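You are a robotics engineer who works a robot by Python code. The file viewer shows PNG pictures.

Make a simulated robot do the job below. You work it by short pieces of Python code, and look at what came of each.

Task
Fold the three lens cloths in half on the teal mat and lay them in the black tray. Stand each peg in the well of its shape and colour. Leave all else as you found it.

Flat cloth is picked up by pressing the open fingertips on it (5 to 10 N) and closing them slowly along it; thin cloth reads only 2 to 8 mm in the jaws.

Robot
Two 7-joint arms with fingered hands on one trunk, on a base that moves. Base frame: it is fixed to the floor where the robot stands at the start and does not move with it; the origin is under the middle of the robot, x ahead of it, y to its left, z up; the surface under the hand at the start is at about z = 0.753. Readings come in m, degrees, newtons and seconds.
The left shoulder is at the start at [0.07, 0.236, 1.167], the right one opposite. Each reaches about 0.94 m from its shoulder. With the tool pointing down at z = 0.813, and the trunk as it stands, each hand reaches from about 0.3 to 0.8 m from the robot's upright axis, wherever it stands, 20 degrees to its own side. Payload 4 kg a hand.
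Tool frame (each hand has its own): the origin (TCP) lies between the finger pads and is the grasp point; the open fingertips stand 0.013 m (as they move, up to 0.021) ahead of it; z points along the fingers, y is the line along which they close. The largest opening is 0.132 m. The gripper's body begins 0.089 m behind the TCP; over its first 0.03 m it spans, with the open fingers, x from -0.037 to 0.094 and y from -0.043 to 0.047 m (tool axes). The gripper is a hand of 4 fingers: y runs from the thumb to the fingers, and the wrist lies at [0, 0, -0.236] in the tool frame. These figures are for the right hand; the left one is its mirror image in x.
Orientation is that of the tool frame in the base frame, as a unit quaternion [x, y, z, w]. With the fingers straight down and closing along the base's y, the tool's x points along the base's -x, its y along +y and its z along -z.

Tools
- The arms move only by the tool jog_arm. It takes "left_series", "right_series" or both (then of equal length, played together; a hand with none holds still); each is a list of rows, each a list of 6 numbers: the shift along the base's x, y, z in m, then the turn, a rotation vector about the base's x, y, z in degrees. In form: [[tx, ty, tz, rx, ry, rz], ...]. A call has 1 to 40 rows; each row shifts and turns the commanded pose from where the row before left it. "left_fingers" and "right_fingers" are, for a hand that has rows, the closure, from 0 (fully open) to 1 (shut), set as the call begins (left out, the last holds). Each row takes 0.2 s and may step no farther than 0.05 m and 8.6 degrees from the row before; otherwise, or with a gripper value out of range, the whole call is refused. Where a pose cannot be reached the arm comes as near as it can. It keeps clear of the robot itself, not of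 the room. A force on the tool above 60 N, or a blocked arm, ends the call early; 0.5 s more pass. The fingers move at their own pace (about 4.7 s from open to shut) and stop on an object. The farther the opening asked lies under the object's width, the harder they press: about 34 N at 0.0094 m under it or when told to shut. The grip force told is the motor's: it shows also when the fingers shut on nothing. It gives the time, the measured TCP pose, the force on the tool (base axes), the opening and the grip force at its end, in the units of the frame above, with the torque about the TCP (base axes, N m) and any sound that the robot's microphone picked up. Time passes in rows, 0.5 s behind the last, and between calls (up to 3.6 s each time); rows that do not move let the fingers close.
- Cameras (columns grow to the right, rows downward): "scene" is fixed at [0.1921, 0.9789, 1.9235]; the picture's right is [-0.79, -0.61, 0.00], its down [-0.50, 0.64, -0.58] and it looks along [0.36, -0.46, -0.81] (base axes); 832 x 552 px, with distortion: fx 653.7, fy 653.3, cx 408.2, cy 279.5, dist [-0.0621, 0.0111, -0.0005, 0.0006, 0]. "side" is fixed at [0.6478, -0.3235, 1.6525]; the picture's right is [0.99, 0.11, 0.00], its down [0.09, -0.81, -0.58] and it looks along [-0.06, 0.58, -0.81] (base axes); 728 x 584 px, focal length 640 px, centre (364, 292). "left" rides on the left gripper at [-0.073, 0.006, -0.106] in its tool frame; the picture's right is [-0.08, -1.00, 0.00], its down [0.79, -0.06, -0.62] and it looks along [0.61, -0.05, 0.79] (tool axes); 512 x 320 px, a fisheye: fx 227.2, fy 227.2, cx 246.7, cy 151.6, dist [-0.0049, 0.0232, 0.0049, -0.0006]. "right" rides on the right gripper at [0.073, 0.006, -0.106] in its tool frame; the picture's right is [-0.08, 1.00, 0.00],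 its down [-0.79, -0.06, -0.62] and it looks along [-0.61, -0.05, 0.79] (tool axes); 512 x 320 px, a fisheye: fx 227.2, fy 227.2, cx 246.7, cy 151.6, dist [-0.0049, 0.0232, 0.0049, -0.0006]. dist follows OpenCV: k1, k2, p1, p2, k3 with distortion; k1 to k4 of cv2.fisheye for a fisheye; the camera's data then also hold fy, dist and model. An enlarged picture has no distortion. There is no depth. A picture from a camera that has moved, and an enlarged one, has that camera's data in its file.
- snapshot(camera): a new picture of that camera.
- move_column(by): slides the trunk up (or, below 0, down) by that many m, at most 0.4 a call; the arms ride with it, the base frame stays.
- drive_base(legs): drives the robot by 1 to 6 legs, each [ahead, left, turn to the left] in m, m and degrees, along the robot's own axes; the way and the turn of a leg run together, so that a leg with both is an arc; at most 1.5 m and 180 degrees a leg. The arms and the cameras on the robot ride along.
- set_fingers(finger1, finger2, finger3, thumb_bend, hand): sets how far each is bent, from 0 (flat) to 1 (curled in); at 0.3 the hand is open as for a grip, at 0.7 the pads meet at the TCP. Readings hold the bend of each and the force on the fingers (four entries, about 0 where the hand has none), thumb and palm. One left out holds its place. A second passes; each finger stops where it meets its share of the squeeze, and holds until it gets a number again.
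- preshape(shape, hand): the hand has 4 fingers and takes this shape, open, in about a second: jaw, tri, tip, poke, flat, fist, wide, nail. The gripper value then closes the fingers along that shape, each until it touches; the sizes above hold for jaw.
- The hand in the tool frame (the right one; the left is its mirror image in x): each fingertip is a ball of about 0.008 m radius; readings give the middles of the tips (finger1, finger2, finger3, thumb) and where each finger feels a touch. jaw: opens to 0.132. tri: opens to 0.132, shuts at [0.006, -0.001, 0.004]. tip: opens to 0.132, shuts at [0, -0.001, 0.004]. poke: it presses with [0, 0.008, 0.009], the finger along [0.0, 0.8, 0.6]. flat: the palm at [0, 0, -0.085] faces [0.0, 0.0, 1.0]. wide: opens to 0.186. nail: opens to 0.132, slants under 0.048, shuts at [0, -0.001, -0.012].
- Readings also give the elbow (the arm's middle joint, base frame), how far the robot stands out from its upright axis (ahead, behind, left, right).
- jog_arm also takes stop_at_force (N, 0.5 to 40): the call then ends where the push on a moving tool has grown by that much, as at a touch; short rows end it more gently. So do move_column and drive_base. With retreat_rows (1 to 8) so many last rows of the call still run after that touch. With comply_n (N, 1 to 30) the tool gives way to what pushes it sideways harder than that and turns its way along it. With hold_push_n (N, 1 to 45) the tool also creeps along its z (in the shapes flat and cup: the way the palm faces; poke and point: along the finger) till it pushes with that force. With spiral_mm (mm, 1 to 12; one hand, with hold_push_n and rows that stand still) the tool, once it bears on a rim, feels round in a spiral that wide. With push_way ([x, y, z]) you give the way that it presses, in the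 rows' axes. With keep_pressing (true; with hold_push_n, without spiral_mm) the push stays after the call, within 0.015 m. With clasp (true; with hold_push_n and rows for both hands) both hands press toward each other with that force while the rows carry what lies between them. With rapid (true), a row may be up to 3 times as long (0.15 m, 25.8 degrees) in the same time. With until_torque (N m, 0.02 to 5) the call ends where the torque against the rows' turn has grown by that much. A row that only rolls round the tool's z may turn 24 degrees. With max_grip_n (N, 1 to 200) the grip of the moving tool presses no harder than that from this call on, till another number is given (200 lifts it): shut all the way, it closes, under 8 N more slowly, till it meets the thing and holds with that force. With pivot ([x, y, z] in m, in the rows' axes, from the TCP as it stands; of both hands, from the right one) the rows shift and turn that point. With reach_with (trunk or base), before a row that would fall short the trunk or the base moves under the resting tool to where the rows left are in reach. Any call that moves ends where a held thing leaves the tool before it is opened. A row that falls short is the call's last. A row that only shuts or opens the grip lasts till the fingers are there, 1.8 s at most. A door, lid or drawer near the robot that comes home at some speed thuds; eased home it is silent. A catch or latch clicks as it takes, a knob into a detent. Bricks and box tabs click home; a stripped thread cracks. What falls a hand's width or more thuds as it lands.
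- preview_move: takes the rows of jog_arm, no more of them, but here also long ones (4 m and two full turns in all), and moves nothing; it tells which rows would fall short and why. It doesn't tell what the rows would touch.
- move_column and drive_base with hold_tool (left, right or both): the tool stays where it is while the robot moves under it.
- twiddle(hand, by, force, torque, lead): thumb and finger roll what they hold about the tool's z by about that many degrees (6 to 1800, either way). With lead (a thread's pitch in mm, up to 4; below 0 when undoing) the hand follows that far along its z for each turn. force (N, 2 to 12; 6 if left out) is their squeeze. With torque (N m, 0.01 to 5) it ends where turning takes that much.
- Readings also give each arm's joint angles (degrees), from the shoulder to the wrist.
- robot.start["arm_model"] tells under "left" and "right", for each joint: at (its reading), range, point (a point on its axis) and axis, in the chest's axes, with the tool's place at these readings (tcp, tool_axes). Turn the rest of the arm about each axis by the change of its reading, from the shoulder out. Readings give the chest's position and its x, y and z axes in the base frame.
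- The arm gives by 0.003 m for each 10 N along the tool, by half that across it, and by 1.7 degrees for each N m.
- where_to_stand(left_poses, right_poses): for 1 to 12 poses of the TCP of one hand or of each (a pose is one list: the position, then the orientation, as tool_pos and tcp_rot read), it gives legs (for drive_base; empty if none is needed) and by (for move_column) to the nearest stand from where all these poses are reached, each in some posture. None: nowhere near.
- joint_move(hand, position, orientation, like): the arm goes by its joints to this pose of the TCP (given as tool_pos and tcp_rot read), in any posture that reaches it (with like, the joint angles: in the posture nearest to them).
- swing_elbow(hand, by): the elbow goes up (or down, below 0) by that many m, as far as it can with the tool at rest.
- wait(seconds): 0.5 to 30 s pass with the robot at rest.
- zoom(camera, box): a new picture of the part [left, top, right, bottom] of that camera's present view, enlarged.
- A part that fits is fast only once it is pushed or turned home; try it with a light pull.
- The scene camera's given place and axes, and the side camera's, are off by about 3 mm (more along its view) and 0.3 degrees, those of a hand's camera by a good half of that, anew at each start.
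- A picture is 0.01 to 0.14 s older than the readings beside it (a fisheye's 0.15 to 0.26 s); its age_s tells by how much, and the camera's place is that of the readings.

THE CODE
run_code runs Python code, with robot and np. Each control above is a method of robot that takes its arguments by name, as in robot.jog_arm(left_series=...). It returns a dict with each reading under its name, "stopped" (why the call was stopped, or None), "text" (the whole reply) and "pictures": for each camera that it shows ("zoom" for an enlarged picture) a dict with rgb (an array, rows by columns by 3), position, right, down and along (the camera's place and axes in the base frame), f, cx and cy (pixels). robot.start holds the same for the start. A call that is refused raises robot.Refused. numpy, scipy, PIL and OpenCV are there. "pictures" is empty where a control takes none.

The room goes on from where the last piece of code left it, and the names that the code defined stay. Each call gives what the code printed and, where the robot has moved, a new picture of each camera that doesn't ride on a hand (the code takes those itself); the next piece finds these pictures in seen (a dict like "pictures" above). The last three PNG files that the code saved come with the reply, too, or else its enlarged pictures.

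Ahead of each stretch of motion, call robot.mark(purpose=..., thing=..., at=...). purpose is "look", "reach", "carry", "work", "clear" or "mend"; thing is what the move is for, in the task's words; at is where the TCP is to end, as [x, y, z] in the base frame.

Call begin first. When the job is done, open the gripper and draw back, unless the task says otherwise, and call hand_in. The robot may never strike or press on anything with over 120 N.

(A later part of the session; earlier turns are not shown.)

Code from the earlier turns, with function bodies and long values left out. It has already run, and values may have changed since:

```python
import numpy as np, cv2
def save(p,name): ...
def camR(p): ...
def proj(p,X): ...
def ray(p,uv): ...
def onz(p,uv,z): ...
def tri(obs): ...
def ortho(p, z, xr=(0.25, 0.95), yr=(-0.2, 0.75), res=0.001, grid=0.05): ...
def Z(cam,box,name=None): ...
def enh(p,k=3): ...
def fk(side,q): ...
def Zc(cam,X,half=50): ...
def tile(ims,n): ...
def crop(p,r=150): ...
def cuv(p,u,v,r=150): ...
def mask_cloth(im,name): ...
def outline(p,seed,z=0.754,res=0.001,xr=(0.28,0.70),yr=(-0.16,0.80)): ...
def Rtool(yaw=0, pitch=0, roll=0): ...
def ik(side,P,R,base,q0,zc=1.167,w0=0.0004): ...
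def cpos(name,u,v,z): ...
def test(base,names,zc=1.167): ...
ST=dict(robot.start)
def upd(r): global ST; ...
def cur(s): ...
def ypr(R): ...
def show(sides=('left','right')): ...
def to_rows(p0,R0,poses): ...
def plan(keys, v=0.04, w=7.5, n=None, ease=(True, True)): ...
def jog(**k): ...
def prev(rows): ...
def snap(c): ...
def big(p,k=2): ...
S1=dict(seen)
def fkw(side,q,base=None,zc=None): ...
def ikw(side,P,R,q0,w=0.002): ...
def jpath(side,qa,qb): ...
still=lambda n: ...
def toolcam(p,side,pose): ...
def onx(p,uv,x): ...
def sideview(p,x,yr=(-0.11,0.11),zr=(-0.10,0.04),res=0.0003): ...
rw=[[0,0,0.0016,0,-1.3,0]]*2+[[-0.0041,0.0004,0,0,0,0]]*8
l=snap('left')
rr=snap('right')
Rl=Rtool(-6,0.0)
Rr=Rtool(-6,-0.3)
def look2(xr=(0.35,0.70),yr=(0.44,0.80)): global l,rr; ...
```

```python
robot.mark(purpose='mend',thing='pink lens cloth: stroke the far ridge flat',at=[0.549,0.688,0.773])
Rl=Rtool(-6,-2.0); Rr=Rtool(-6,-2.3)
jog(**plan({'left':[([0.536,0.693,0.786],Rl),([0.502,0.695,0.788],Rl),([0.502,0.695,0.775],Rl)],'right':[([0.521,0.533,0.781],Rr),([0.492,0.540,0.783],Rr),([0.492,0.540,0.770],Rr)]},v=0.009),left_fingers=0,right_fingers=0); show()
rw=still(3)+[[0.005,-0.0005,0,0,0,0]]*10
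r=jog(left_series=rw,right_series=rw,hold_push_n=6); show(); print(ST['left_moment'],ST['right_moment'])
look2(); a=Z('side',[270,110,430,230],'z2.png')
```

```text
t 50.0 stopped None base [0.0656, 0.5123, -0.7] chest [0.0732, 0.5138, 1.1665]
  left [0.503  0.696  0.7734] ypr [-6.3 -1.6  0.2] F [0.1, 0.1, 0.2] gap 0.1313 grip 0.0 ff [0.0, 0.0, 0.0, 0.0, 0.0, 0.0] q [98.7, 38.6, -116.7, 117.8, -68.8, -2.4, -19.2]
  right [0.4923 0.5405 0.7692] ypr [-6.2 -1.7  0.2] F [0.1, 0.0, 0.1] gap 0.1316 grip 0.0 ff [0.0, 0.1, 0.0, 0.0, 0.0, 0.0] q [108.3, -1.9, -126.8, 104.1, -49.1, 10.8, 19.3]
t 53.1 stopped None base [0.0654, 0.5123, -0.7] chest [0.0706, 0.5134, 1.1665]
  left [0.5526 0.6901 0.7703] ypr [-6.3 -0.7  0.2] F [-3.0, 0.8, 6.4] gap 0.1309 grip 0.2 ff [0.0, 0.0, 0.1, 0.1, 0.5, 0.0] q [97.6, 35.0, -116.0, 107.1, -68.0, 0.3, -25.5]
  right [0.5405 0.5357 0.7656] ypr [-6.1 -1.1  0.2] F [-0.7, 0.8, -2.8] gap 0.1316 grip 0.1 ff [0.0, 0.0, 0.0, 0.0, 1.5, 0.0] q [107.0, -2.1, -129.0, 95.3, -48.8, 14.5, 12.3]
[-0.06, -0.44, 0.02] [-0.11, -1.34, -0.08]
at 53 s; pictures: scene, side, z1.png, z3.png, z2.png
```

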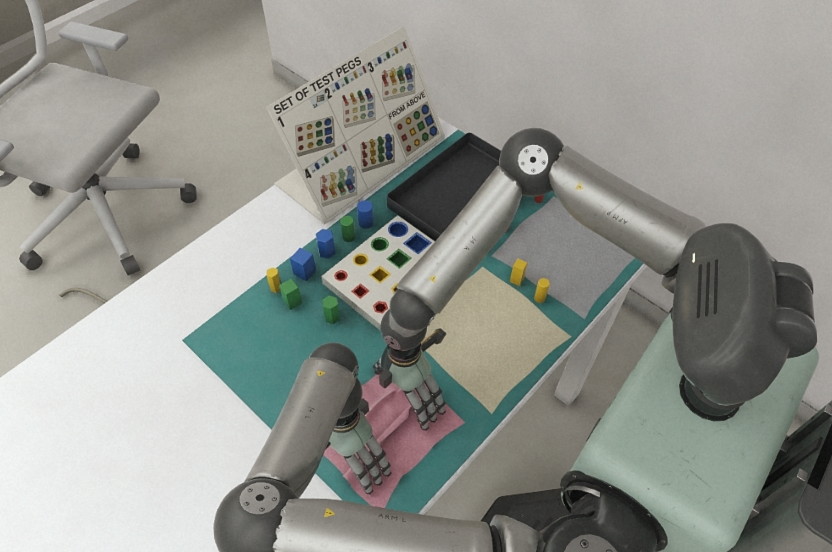

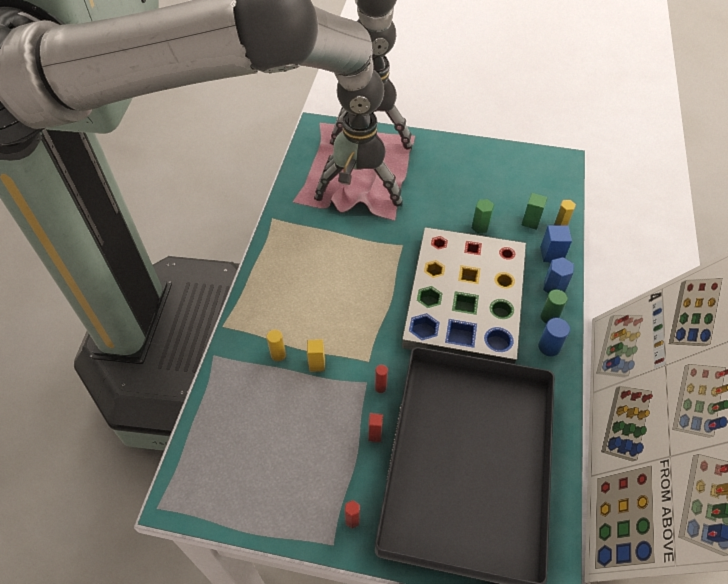

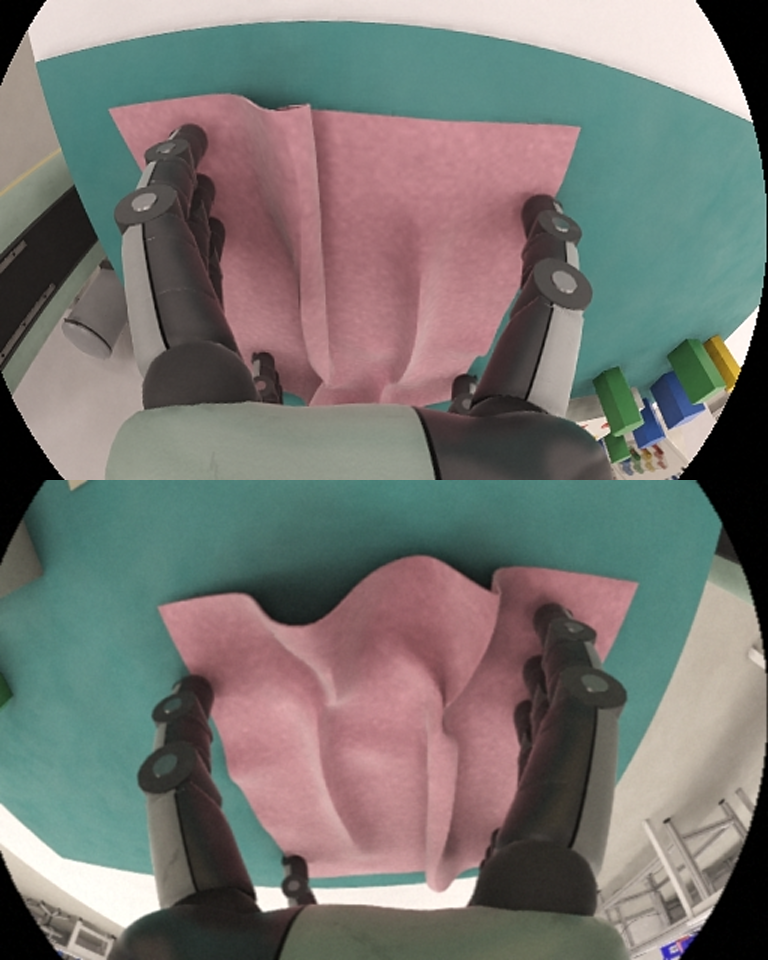

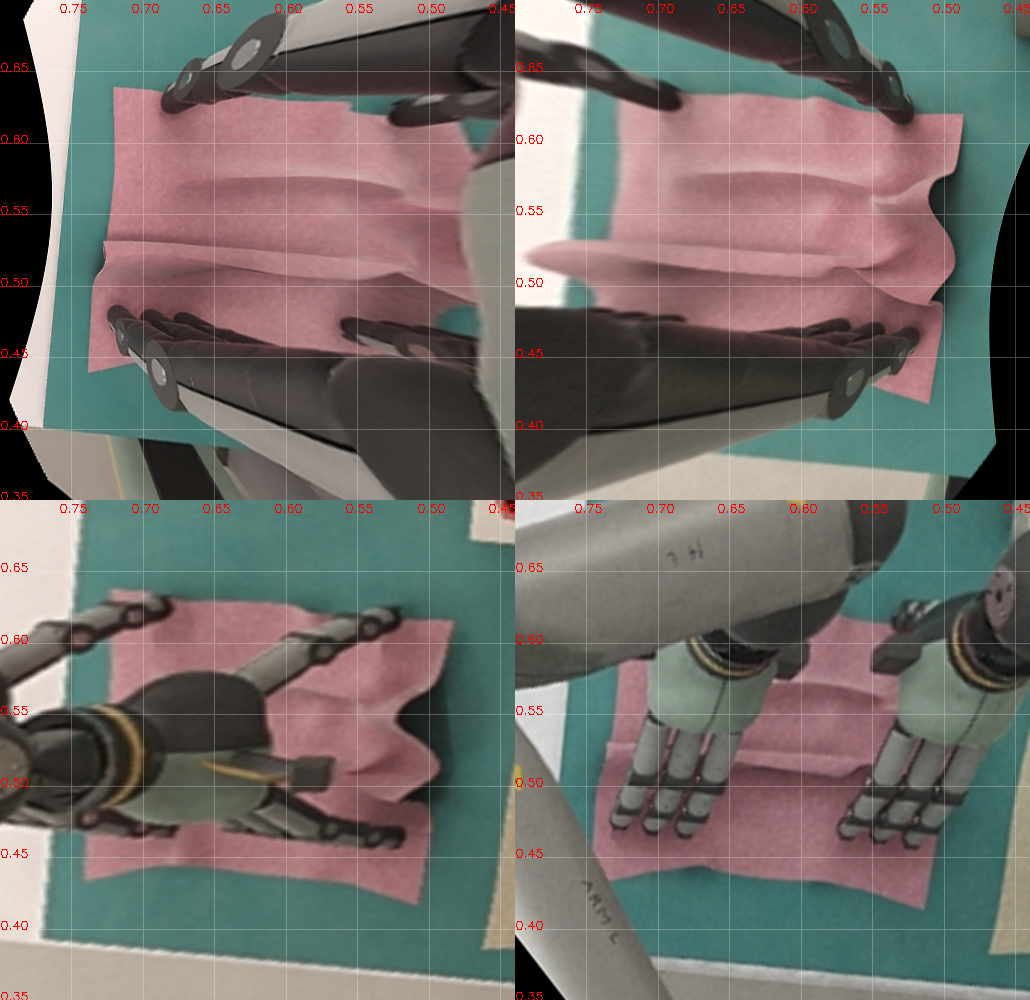

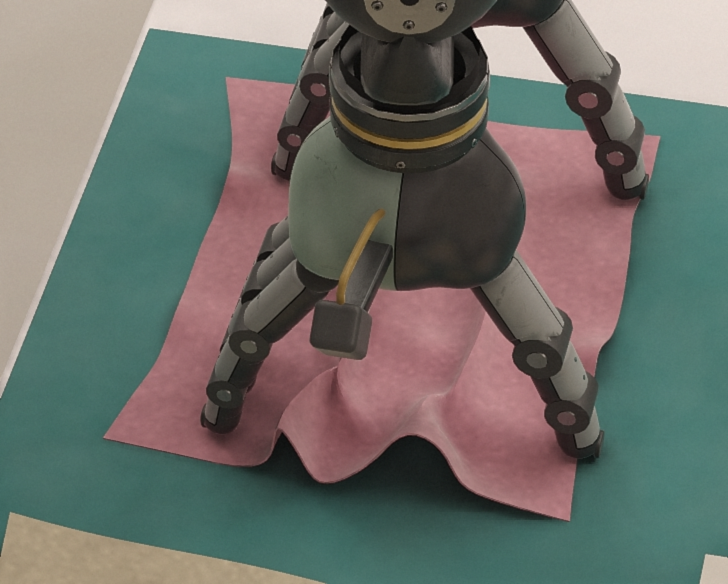

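```python
robot.mark(purpose='mend',thing='pink lens cloth: bring the ridge to the middle line',at=[0.514,0.694,0.774])
rw=[[0,0,0,0,-1.0,0]]*2+[[0,0,0.0015,0,-1.3,0]]*3+[[-0.005,0.0005,0,0,0,0]]*8
r=jog(left_series=rw,right_series=rw,hold_push_n=6); show(); print(ST['left_moment'],ST['right_moment'])
look2(); a=Z('side',[270,110,430,230],'z2.png')
```

```text
t 56.5 stopped None base [0.0656, 0.5122, -0.7] chest [0.0732, 0.5131, 1.1667]
  left [0.5144 0.6937 0.7749] ypr [-6.6  3.7  1.2] F [4.1, -0.2, 7.7] gap 0.1305 grip 0.0 ff [0.0, 0.0, 0.0, 0.0, 0.1, 0.0] q [98.2, 39.0, -115.9, 119.7, -68.8, -8.5, -17.8]
  right [0.5036 0.5387 0.7708] ypr [-6.   3.4  1. ] F [4.1, -0.6, 6.7] gap 0.1309 grip 0.0 ff [0.1, 0.1, 0.0, 0.0, 0.1, 0.0] q [108.5, -1.7, -126.2, 105.9, -50.4, 4.9, 20.3]
[0.22, 0.45, -0.12] [0.02, 0.39, 0.02]
at 57 s; pictures: scene, side, z1.png, z3.png, z2.png
```

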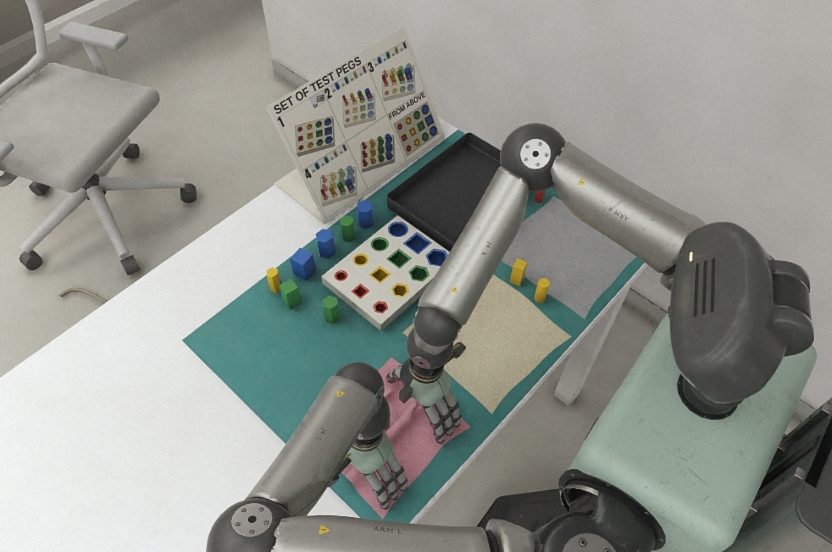

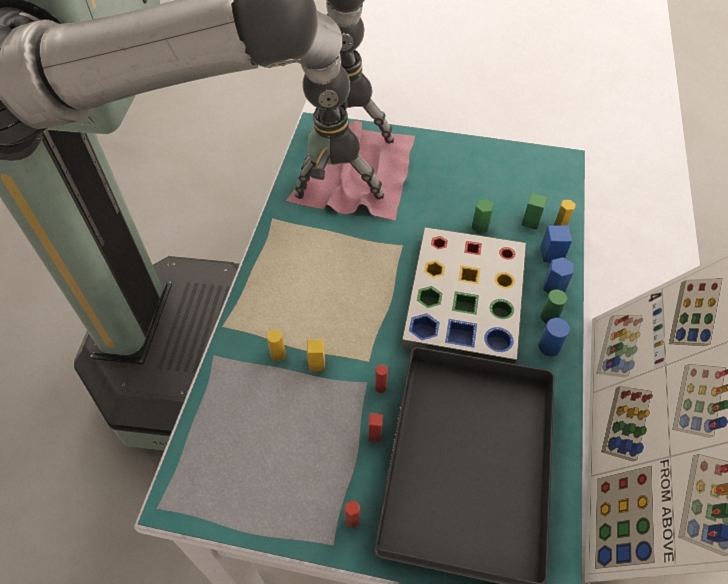

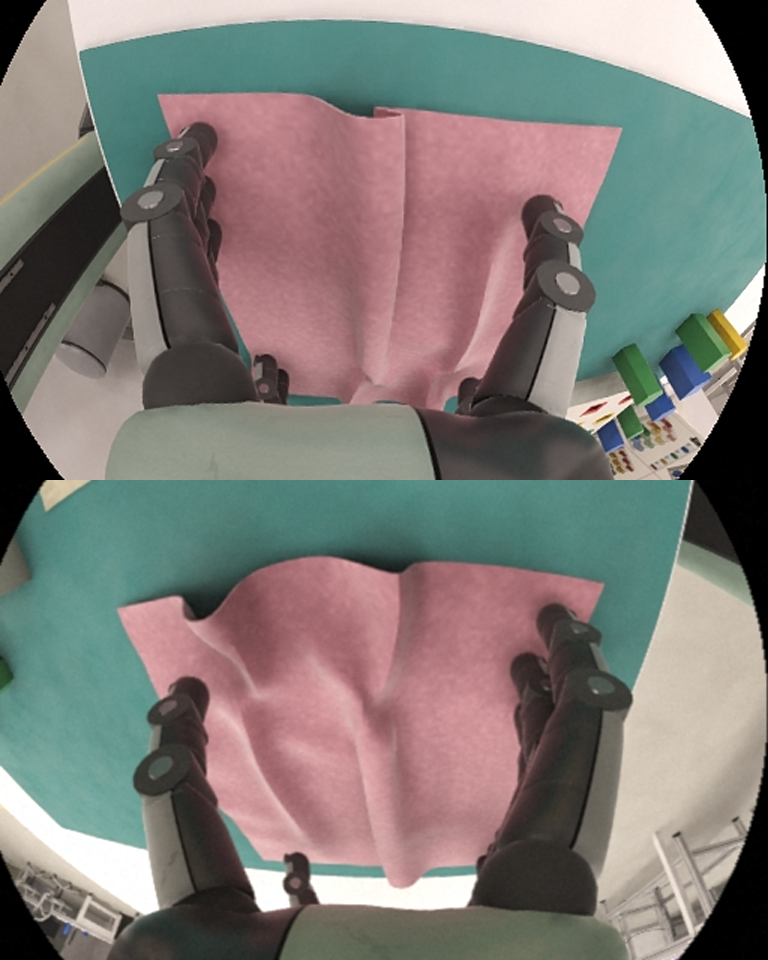

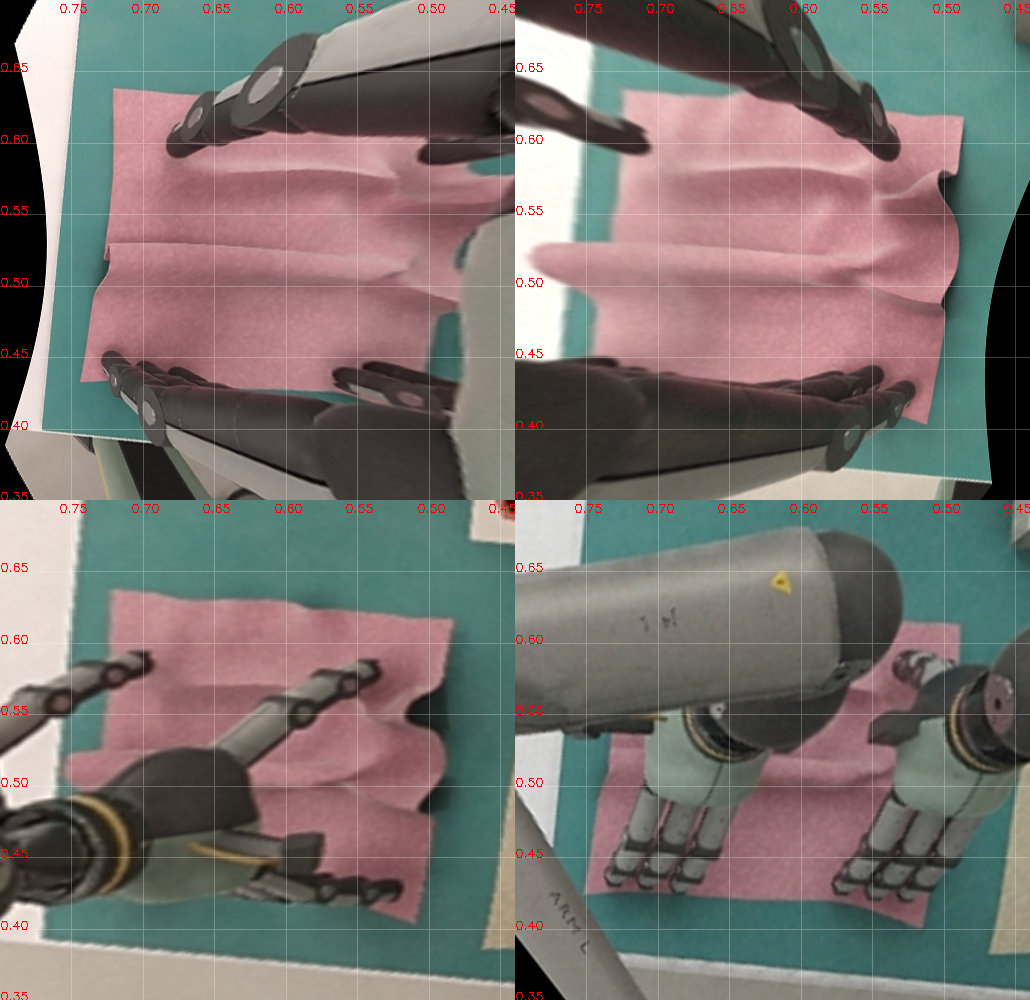

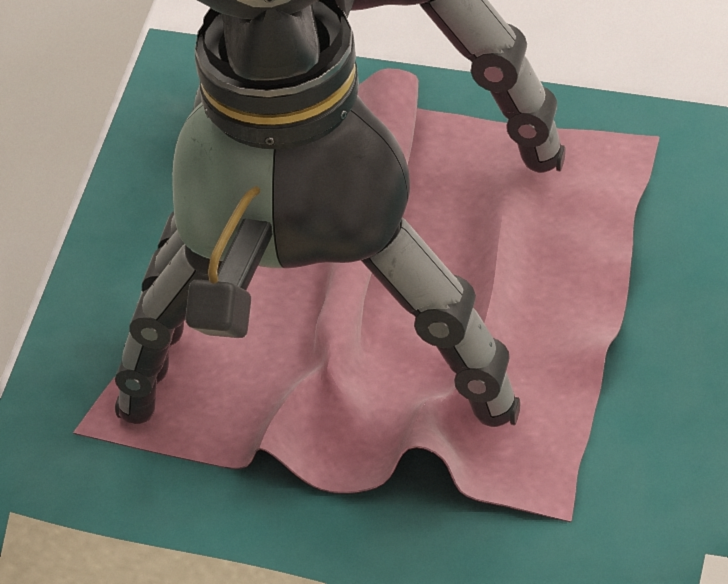

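```python
robot.mark(purpose='reach',thing='pink lens cloth: its middle ridge',at=[0.532,0.698,0.772])
Rl=Rtool(-4.5,-0.6); Rr=Rtool(-4.5,-0.9)
rows=plan({'left':[([0.516,0.694,0.792],Rtool(-6,2)),([0.531,0.698,0.796],Rl),([0.532,0.698,0.776],Rl)],'right':[([0.506,0.539,0.790],Rtool(-6,2)),([0.526,0.545,0.795],Rr),([0.527,0.545,0.771],Rr)]},v=0.006)
print(len(rows['left_series']))
jog(**rows,left_fingers=0.58,right_fingers=0.58); show()
r=jog(left_series=still(4),right_series=still(4),hold_push_n=3); show(); print(ST['left_moment'],ST['right_moment'])
look2(); a=Z('side',[270,110,430,230],'z2.png')
```

```text
13
t 59.9 stopped None base [0.0655, 0.5123, -0.7] chest [0.0733, 0.5138, 1.1667]
  left [0.5302 0.6987 0.7724] ypr [-4.1 -0.1 -0.2] F [0.0, 0.0, 0.3] gap 0.0556 grip 0.1 ff [0.1, 0.0, 0.1, 0.0, 0.1, 0.0] q [97.3, 38.9, -114.9, 113.4, -69.0, -2.7, -21.1]
  right [0.5247 0.5458 0.7685] ypr [-4.6 -0.1 -0.2] F [-0.2, 0.0, 0.3] gap 0.0556 grip 0.0 ff [0.0, 0.0, 0.0, 0.0, 0.0, 0.0] q [107.0, -3.0, -126.6, 97.9, -51.1, 12.0, 14.0]
t 61.3 stopped None base [0.0656, 0.5123, -0.7] chest [0.0728, 0.5138, 1.1667]
  left [0.5302 0.6988 0.7712] ypr [-4.1 -0.1 -0.2] F [0.3, 0.3, 3.7] gap 0.0556 grip 0.1 ff [0.0, 0.0, 0.0, 0.0, 0.1, 0.0] q [97.1, 38.9, -114.9, 113.3, -68.9, -2.8, -21.2]
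  right [0.5252 0.5458 0.7667] ypr [-4.8 -0.4 -0.3] F [0.1, 0.1, 1.6] gap 0.0556 grip 0.0 ff [0.0, 0.0, 0.1, 0.0, 0.0, 0.0] q [106.7, -3.0, -126.7, 97.5, -51.0, 12.2, 13.7]
[0.01, 0.05, -0.01] [0.0, 0.08, 0.0]
at 61 s; pictures: scene, side, z1.png, z3.png, z2.png
```

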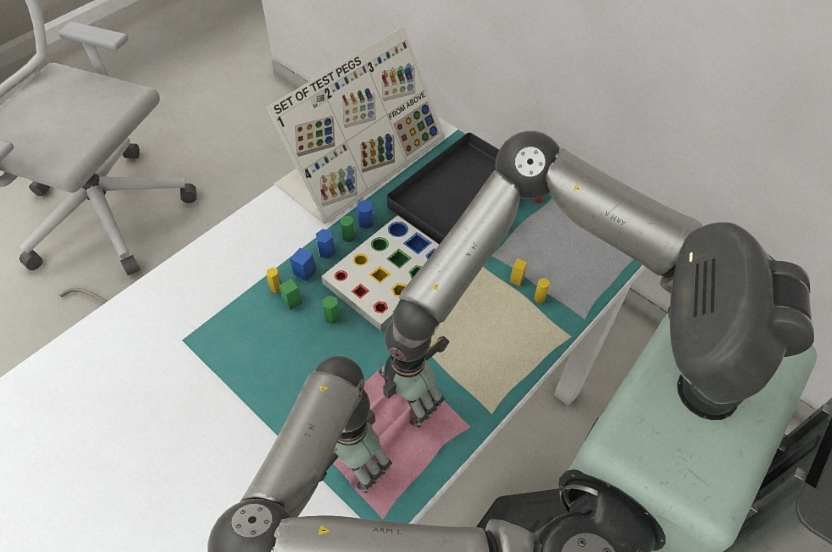

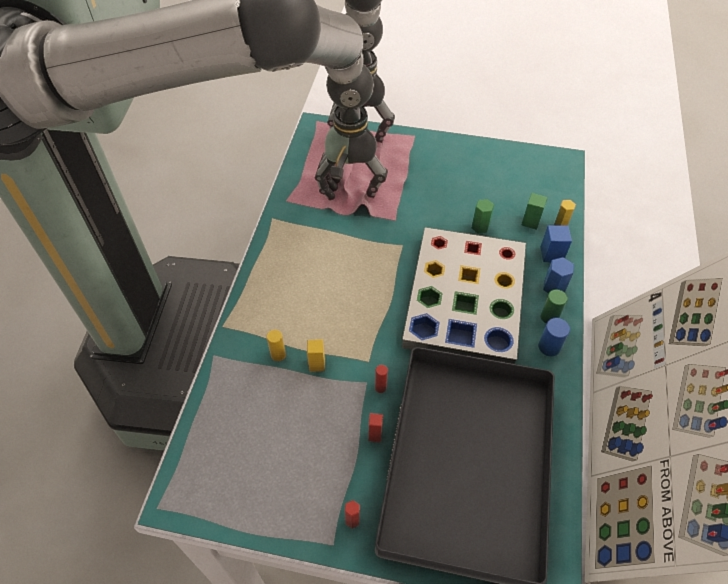

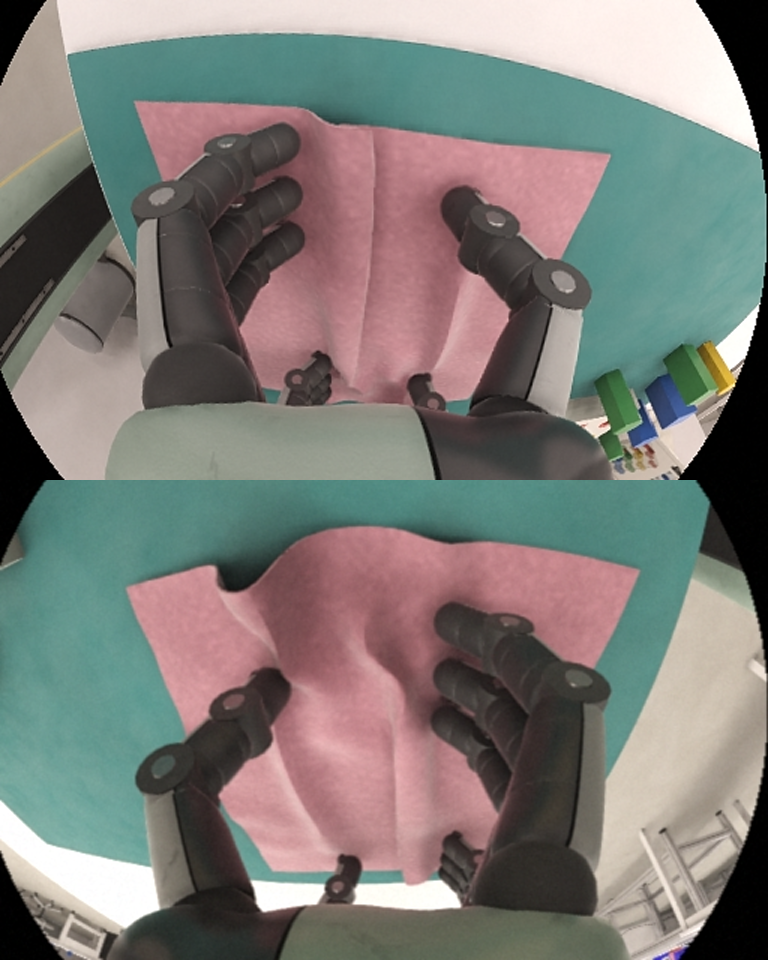

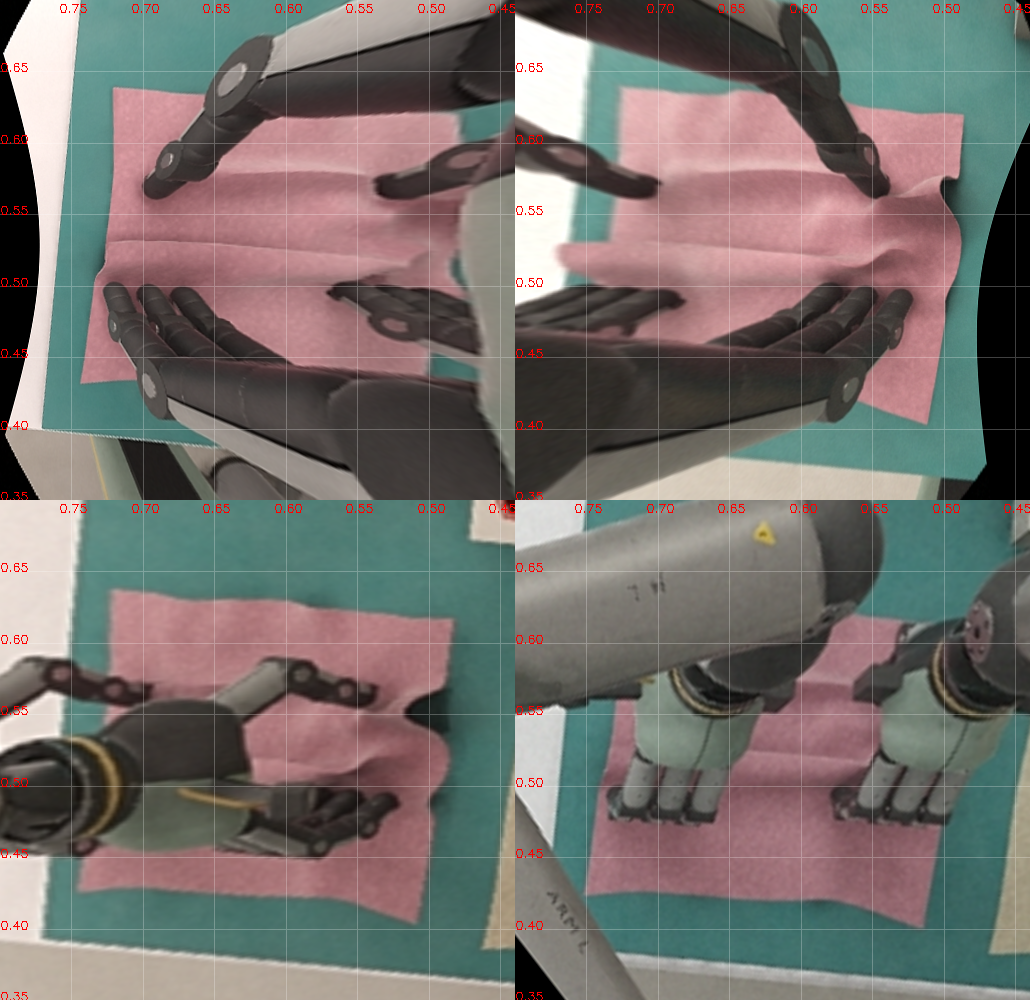

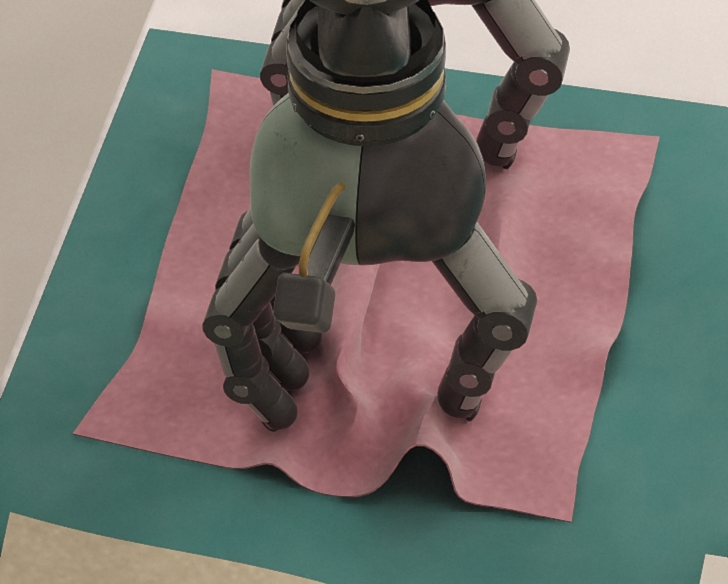

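```python
robot.mark(purpose='work',thing='pink lens cloth: pinch its middle line',at=[0.532,0.699,0.772])
rl=[[0.001,0,0,0,0.5,0]]+still(9); rw=[[0.001,0,0,0,0.55,0]]+still(9)
r=jog(left_series=rl,right_series=rw,hold_push_n=4,left_fingers=0.98,right_fingers=0.98); show(); print(ST['left_moment'],ST['right_moment'],ST['left_fingertips'],ST['right_fingertips'],ST['left_bend'],ST['right_bend'])
look2(); a=Z('side',[270,110,430,230],'z2.png')
```

```text
t 63.8 stopped None base [0.0655, 0.5122, -0.7] chest [0.0729, 0.5136, 1.1666]
  left [0.5315 0.6984 0.7723] ypr [-4.1 -0.5 -0.2] F [-0.5, -0.3, 5.4] gap 0.0049 grip 10.1 ff [0.0, 0.1, 0.1, 0.0, 0.0, 0.0] q [97.2, 38.7, -114.8, 112.7, -69.2, -2.1, -21.5]
  right [0.5262 0.5455 0.7659] ypr [-4.8 -1.  -0.3] F [-0.4, 0.6, 0.7] gap 0.0171 grip 34.2 ff [0.0, 0.1, 0.0, 0.0, 0.0, 0.1] q [106.4, -3.0, -126.8, 96.7, -51.0, 13.1, 13.0]
[0.01, 0.0, 0.0] [0.03, -0.03, 0.02] [[-0.0223, 0.0085, 0.0048], [0.0003, 0.0098, 0.006], [0.023, 0.012, 0.0049], [0.0002, -0.0122, 0.0045]] [[0.0229, -0.0012, -0.0014], [0.0004, 0.0065, 0.001], [-0.0228, 0.001, -0.0002], [0.0, -0.0098, -0.0037]] [0.69, 0.69, 0.67, 0.69] [0.75, 0.72, 0.74, 0.64]
at 65 s; pictures: scene, side, z1.png, z3.png, z2.png
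```

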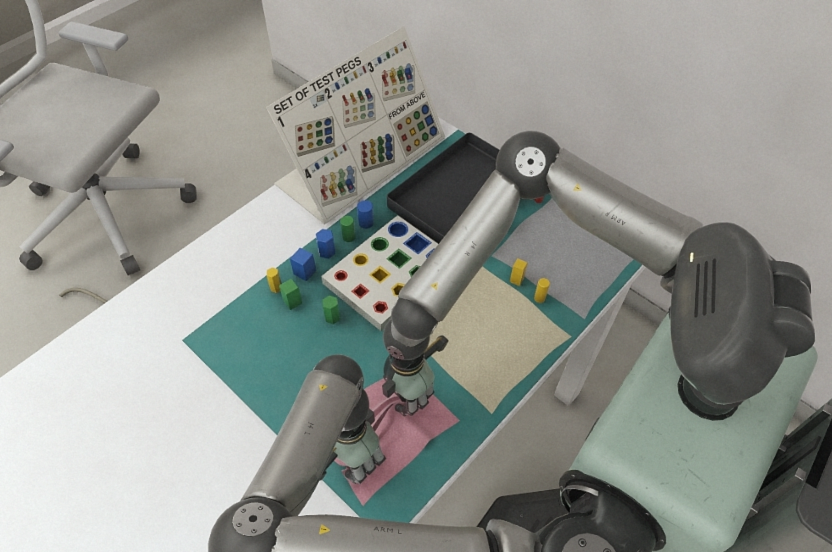

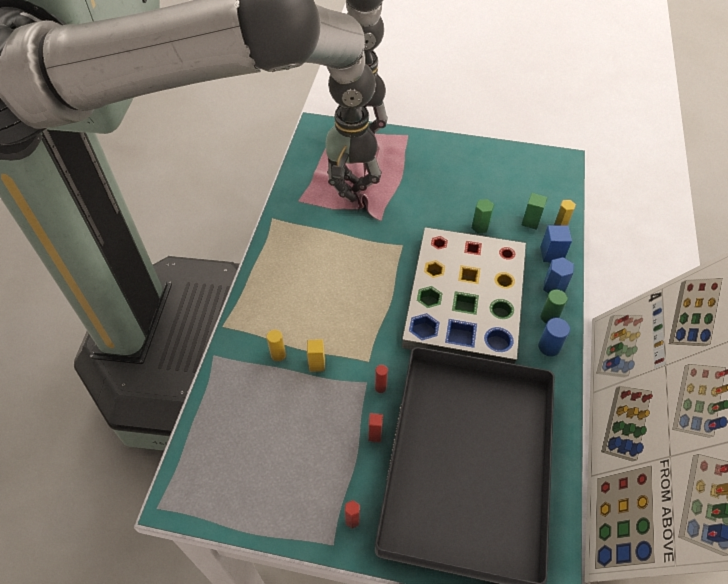

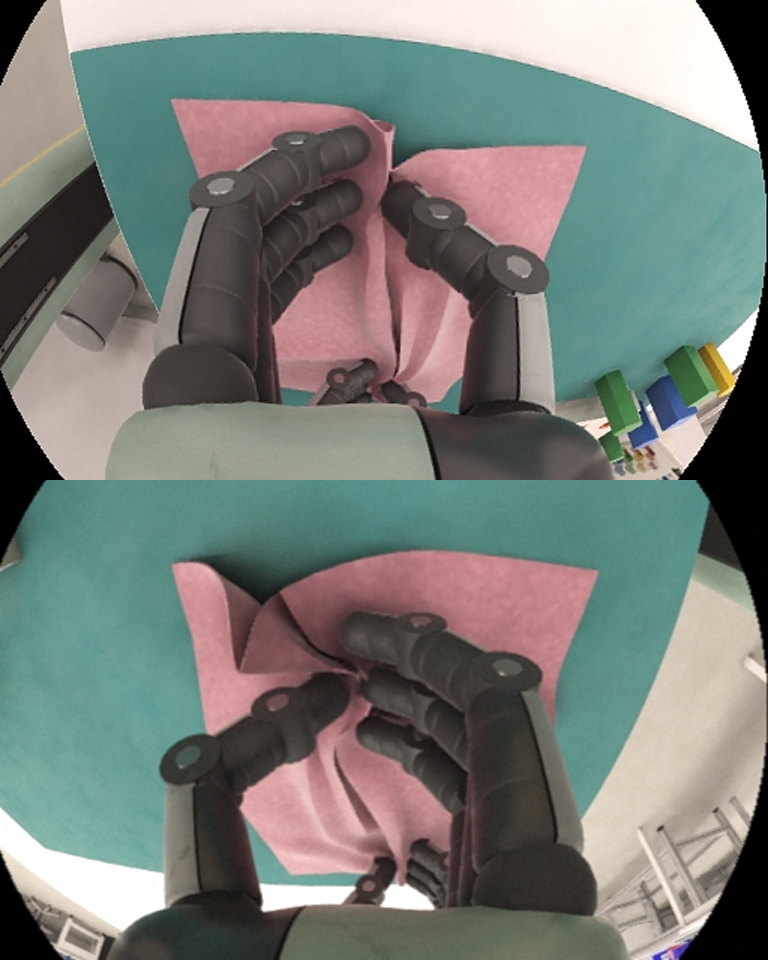

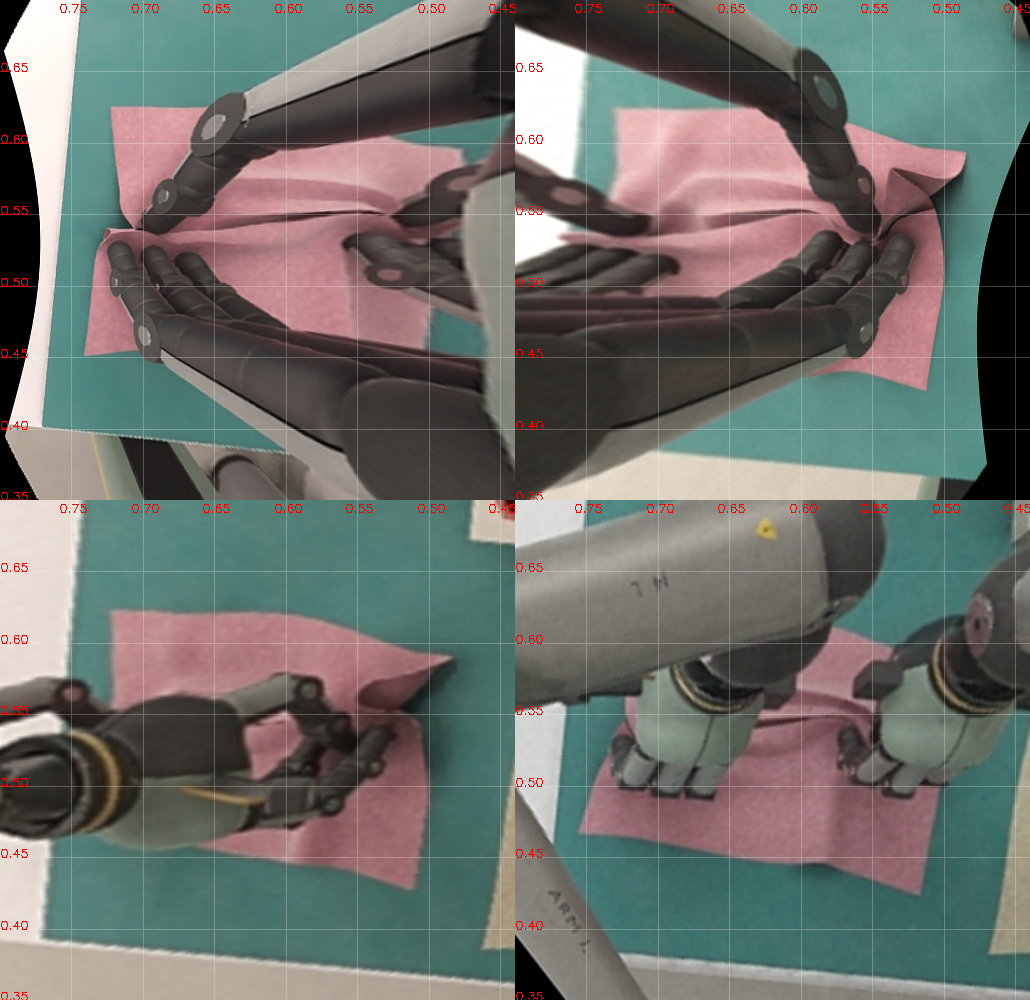

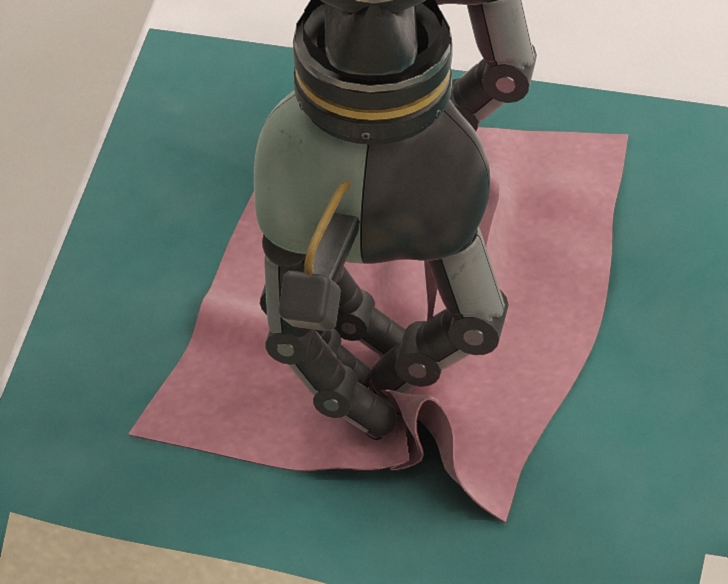

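```python
robot.mark(purpose='work',thing='pink lens cloth: fold in half on the mat',at=[0.60,0.693,0.875])
pl,Rl=cur('left'); pr,Rr=cur('right')
fw=np.array([np.cos(np.radians(-3)),np.sin(np.radians(-3)),0]); up=np.array([0,0,1.])
def both(offs,pitches,yaw=-4.5,v=0.015,**k):
    return plan({'left':[(pl+fw*a+up*b,Rtool(yaw,pt)) for (a,b),pt in zip(offs,pitches)],'right':[(pr+fw*a+up*b,Rtool(yaw,pt)) for (a,b),pt in zip(offs,pitches)]},v=v,**k)
r=jog(**both([(0.004,0.025),(0.03,0.07),(0.07,0.105)],[0,0,0],v=0.012)); show()
look2(); a=Z('side',[270,70,450,230],'z2.png')
```

```text
t 67.8 stopped stopped in row 11 (right hand): the held thing left the tool; the commanded pose is now the measured one base [0.0655, 0.5123, -0.7] chest [0.0734, 0.5133, 1.1654]
  left [0.5891 0.6952 0.8677] ypr [-4.5 -0.4 -0.3] F [0.0, -0.1, 0.3] gap 0.0007 grip 1.0 ff [0.0, 0.1, 0.0, 0.1, 0.0, 0.0] q [111.9, 34.1, -117.8, 105.4, -70.7, 13.6, -25.1]
  right [0.5843 0.5424 0.8619] ypr [-4.3  0.  -0.2] F [-0.4, -0.1, 0.0] gap 0.0035 grip 0.1 ff [0.1, 0.1, 0.1, 0.0, 0.0, 0.1] q [115.9, -1.0, -123.5, 91.0, -55.7, 25.1, 6.0]
at 68 s; pictures: scene, side, z1.png, z3.png, z2.png
```

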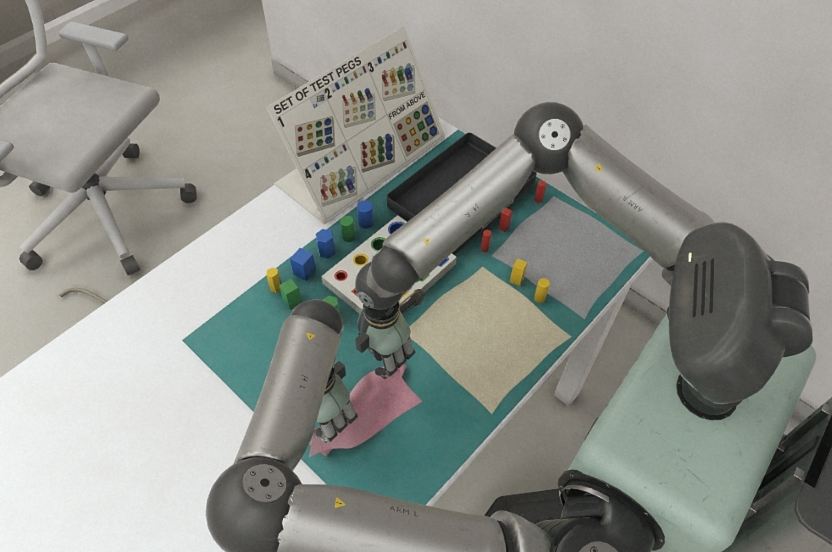

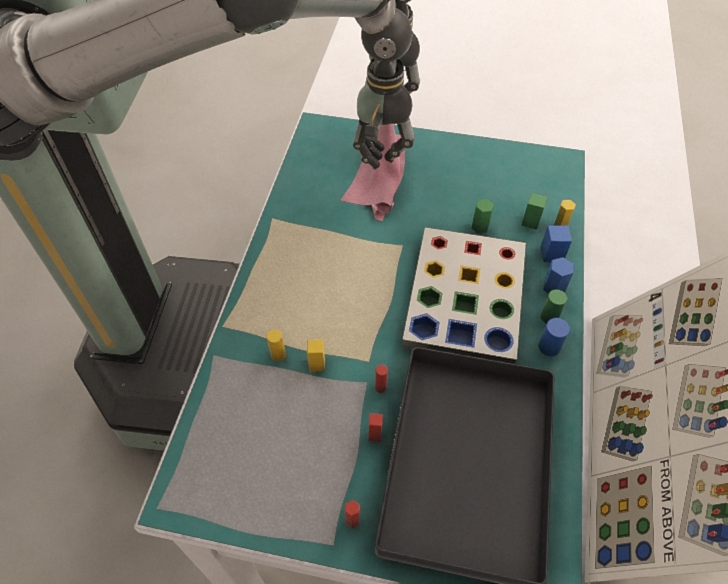

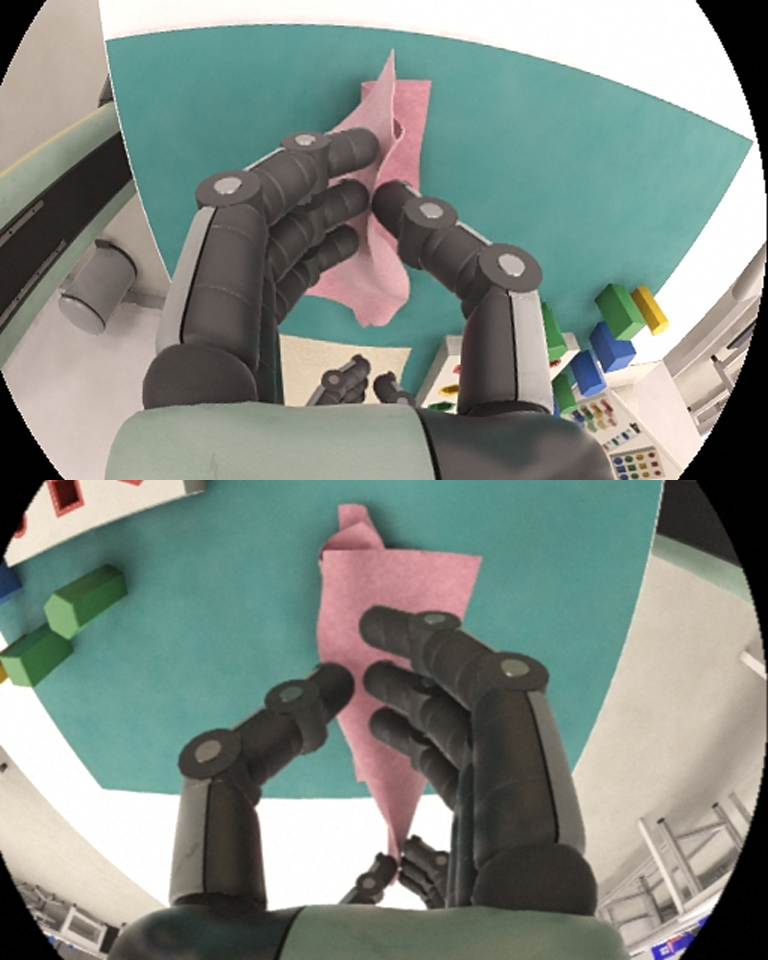

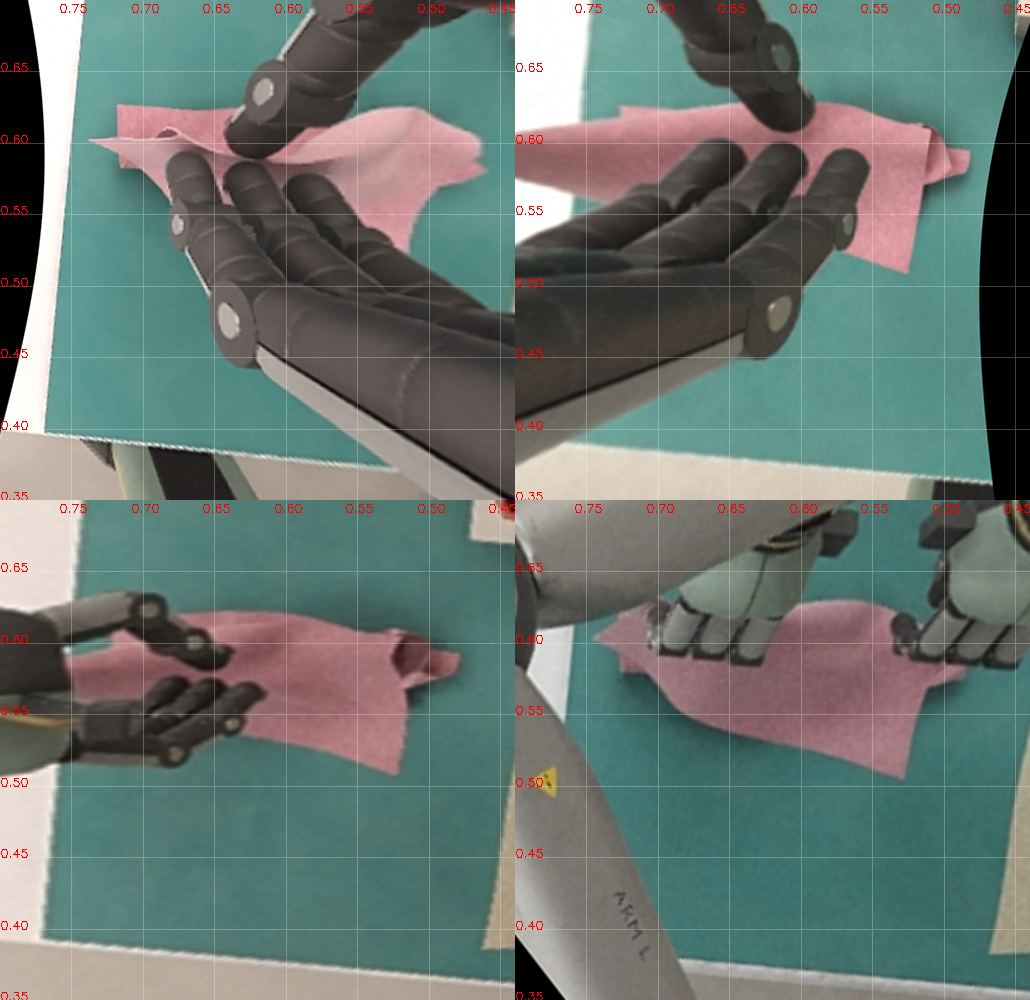

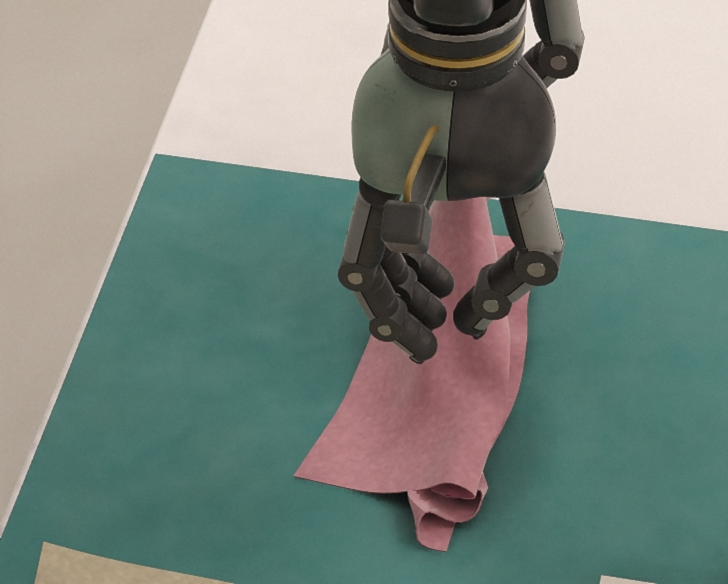

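```python
a=Z('side',[345,165,415,225],'z1.png')
b=Z('right',[180,0,340,110]); c4=Z('left',[190,150,300,230]); save(tile([b['rgb'],c4['rgb']],2),'z2.png')
d=Z('scene',[295,350,435,470],'z3.png')
```

```text
at 68 s; pictures: z1.png, z2.png, z3.png
```

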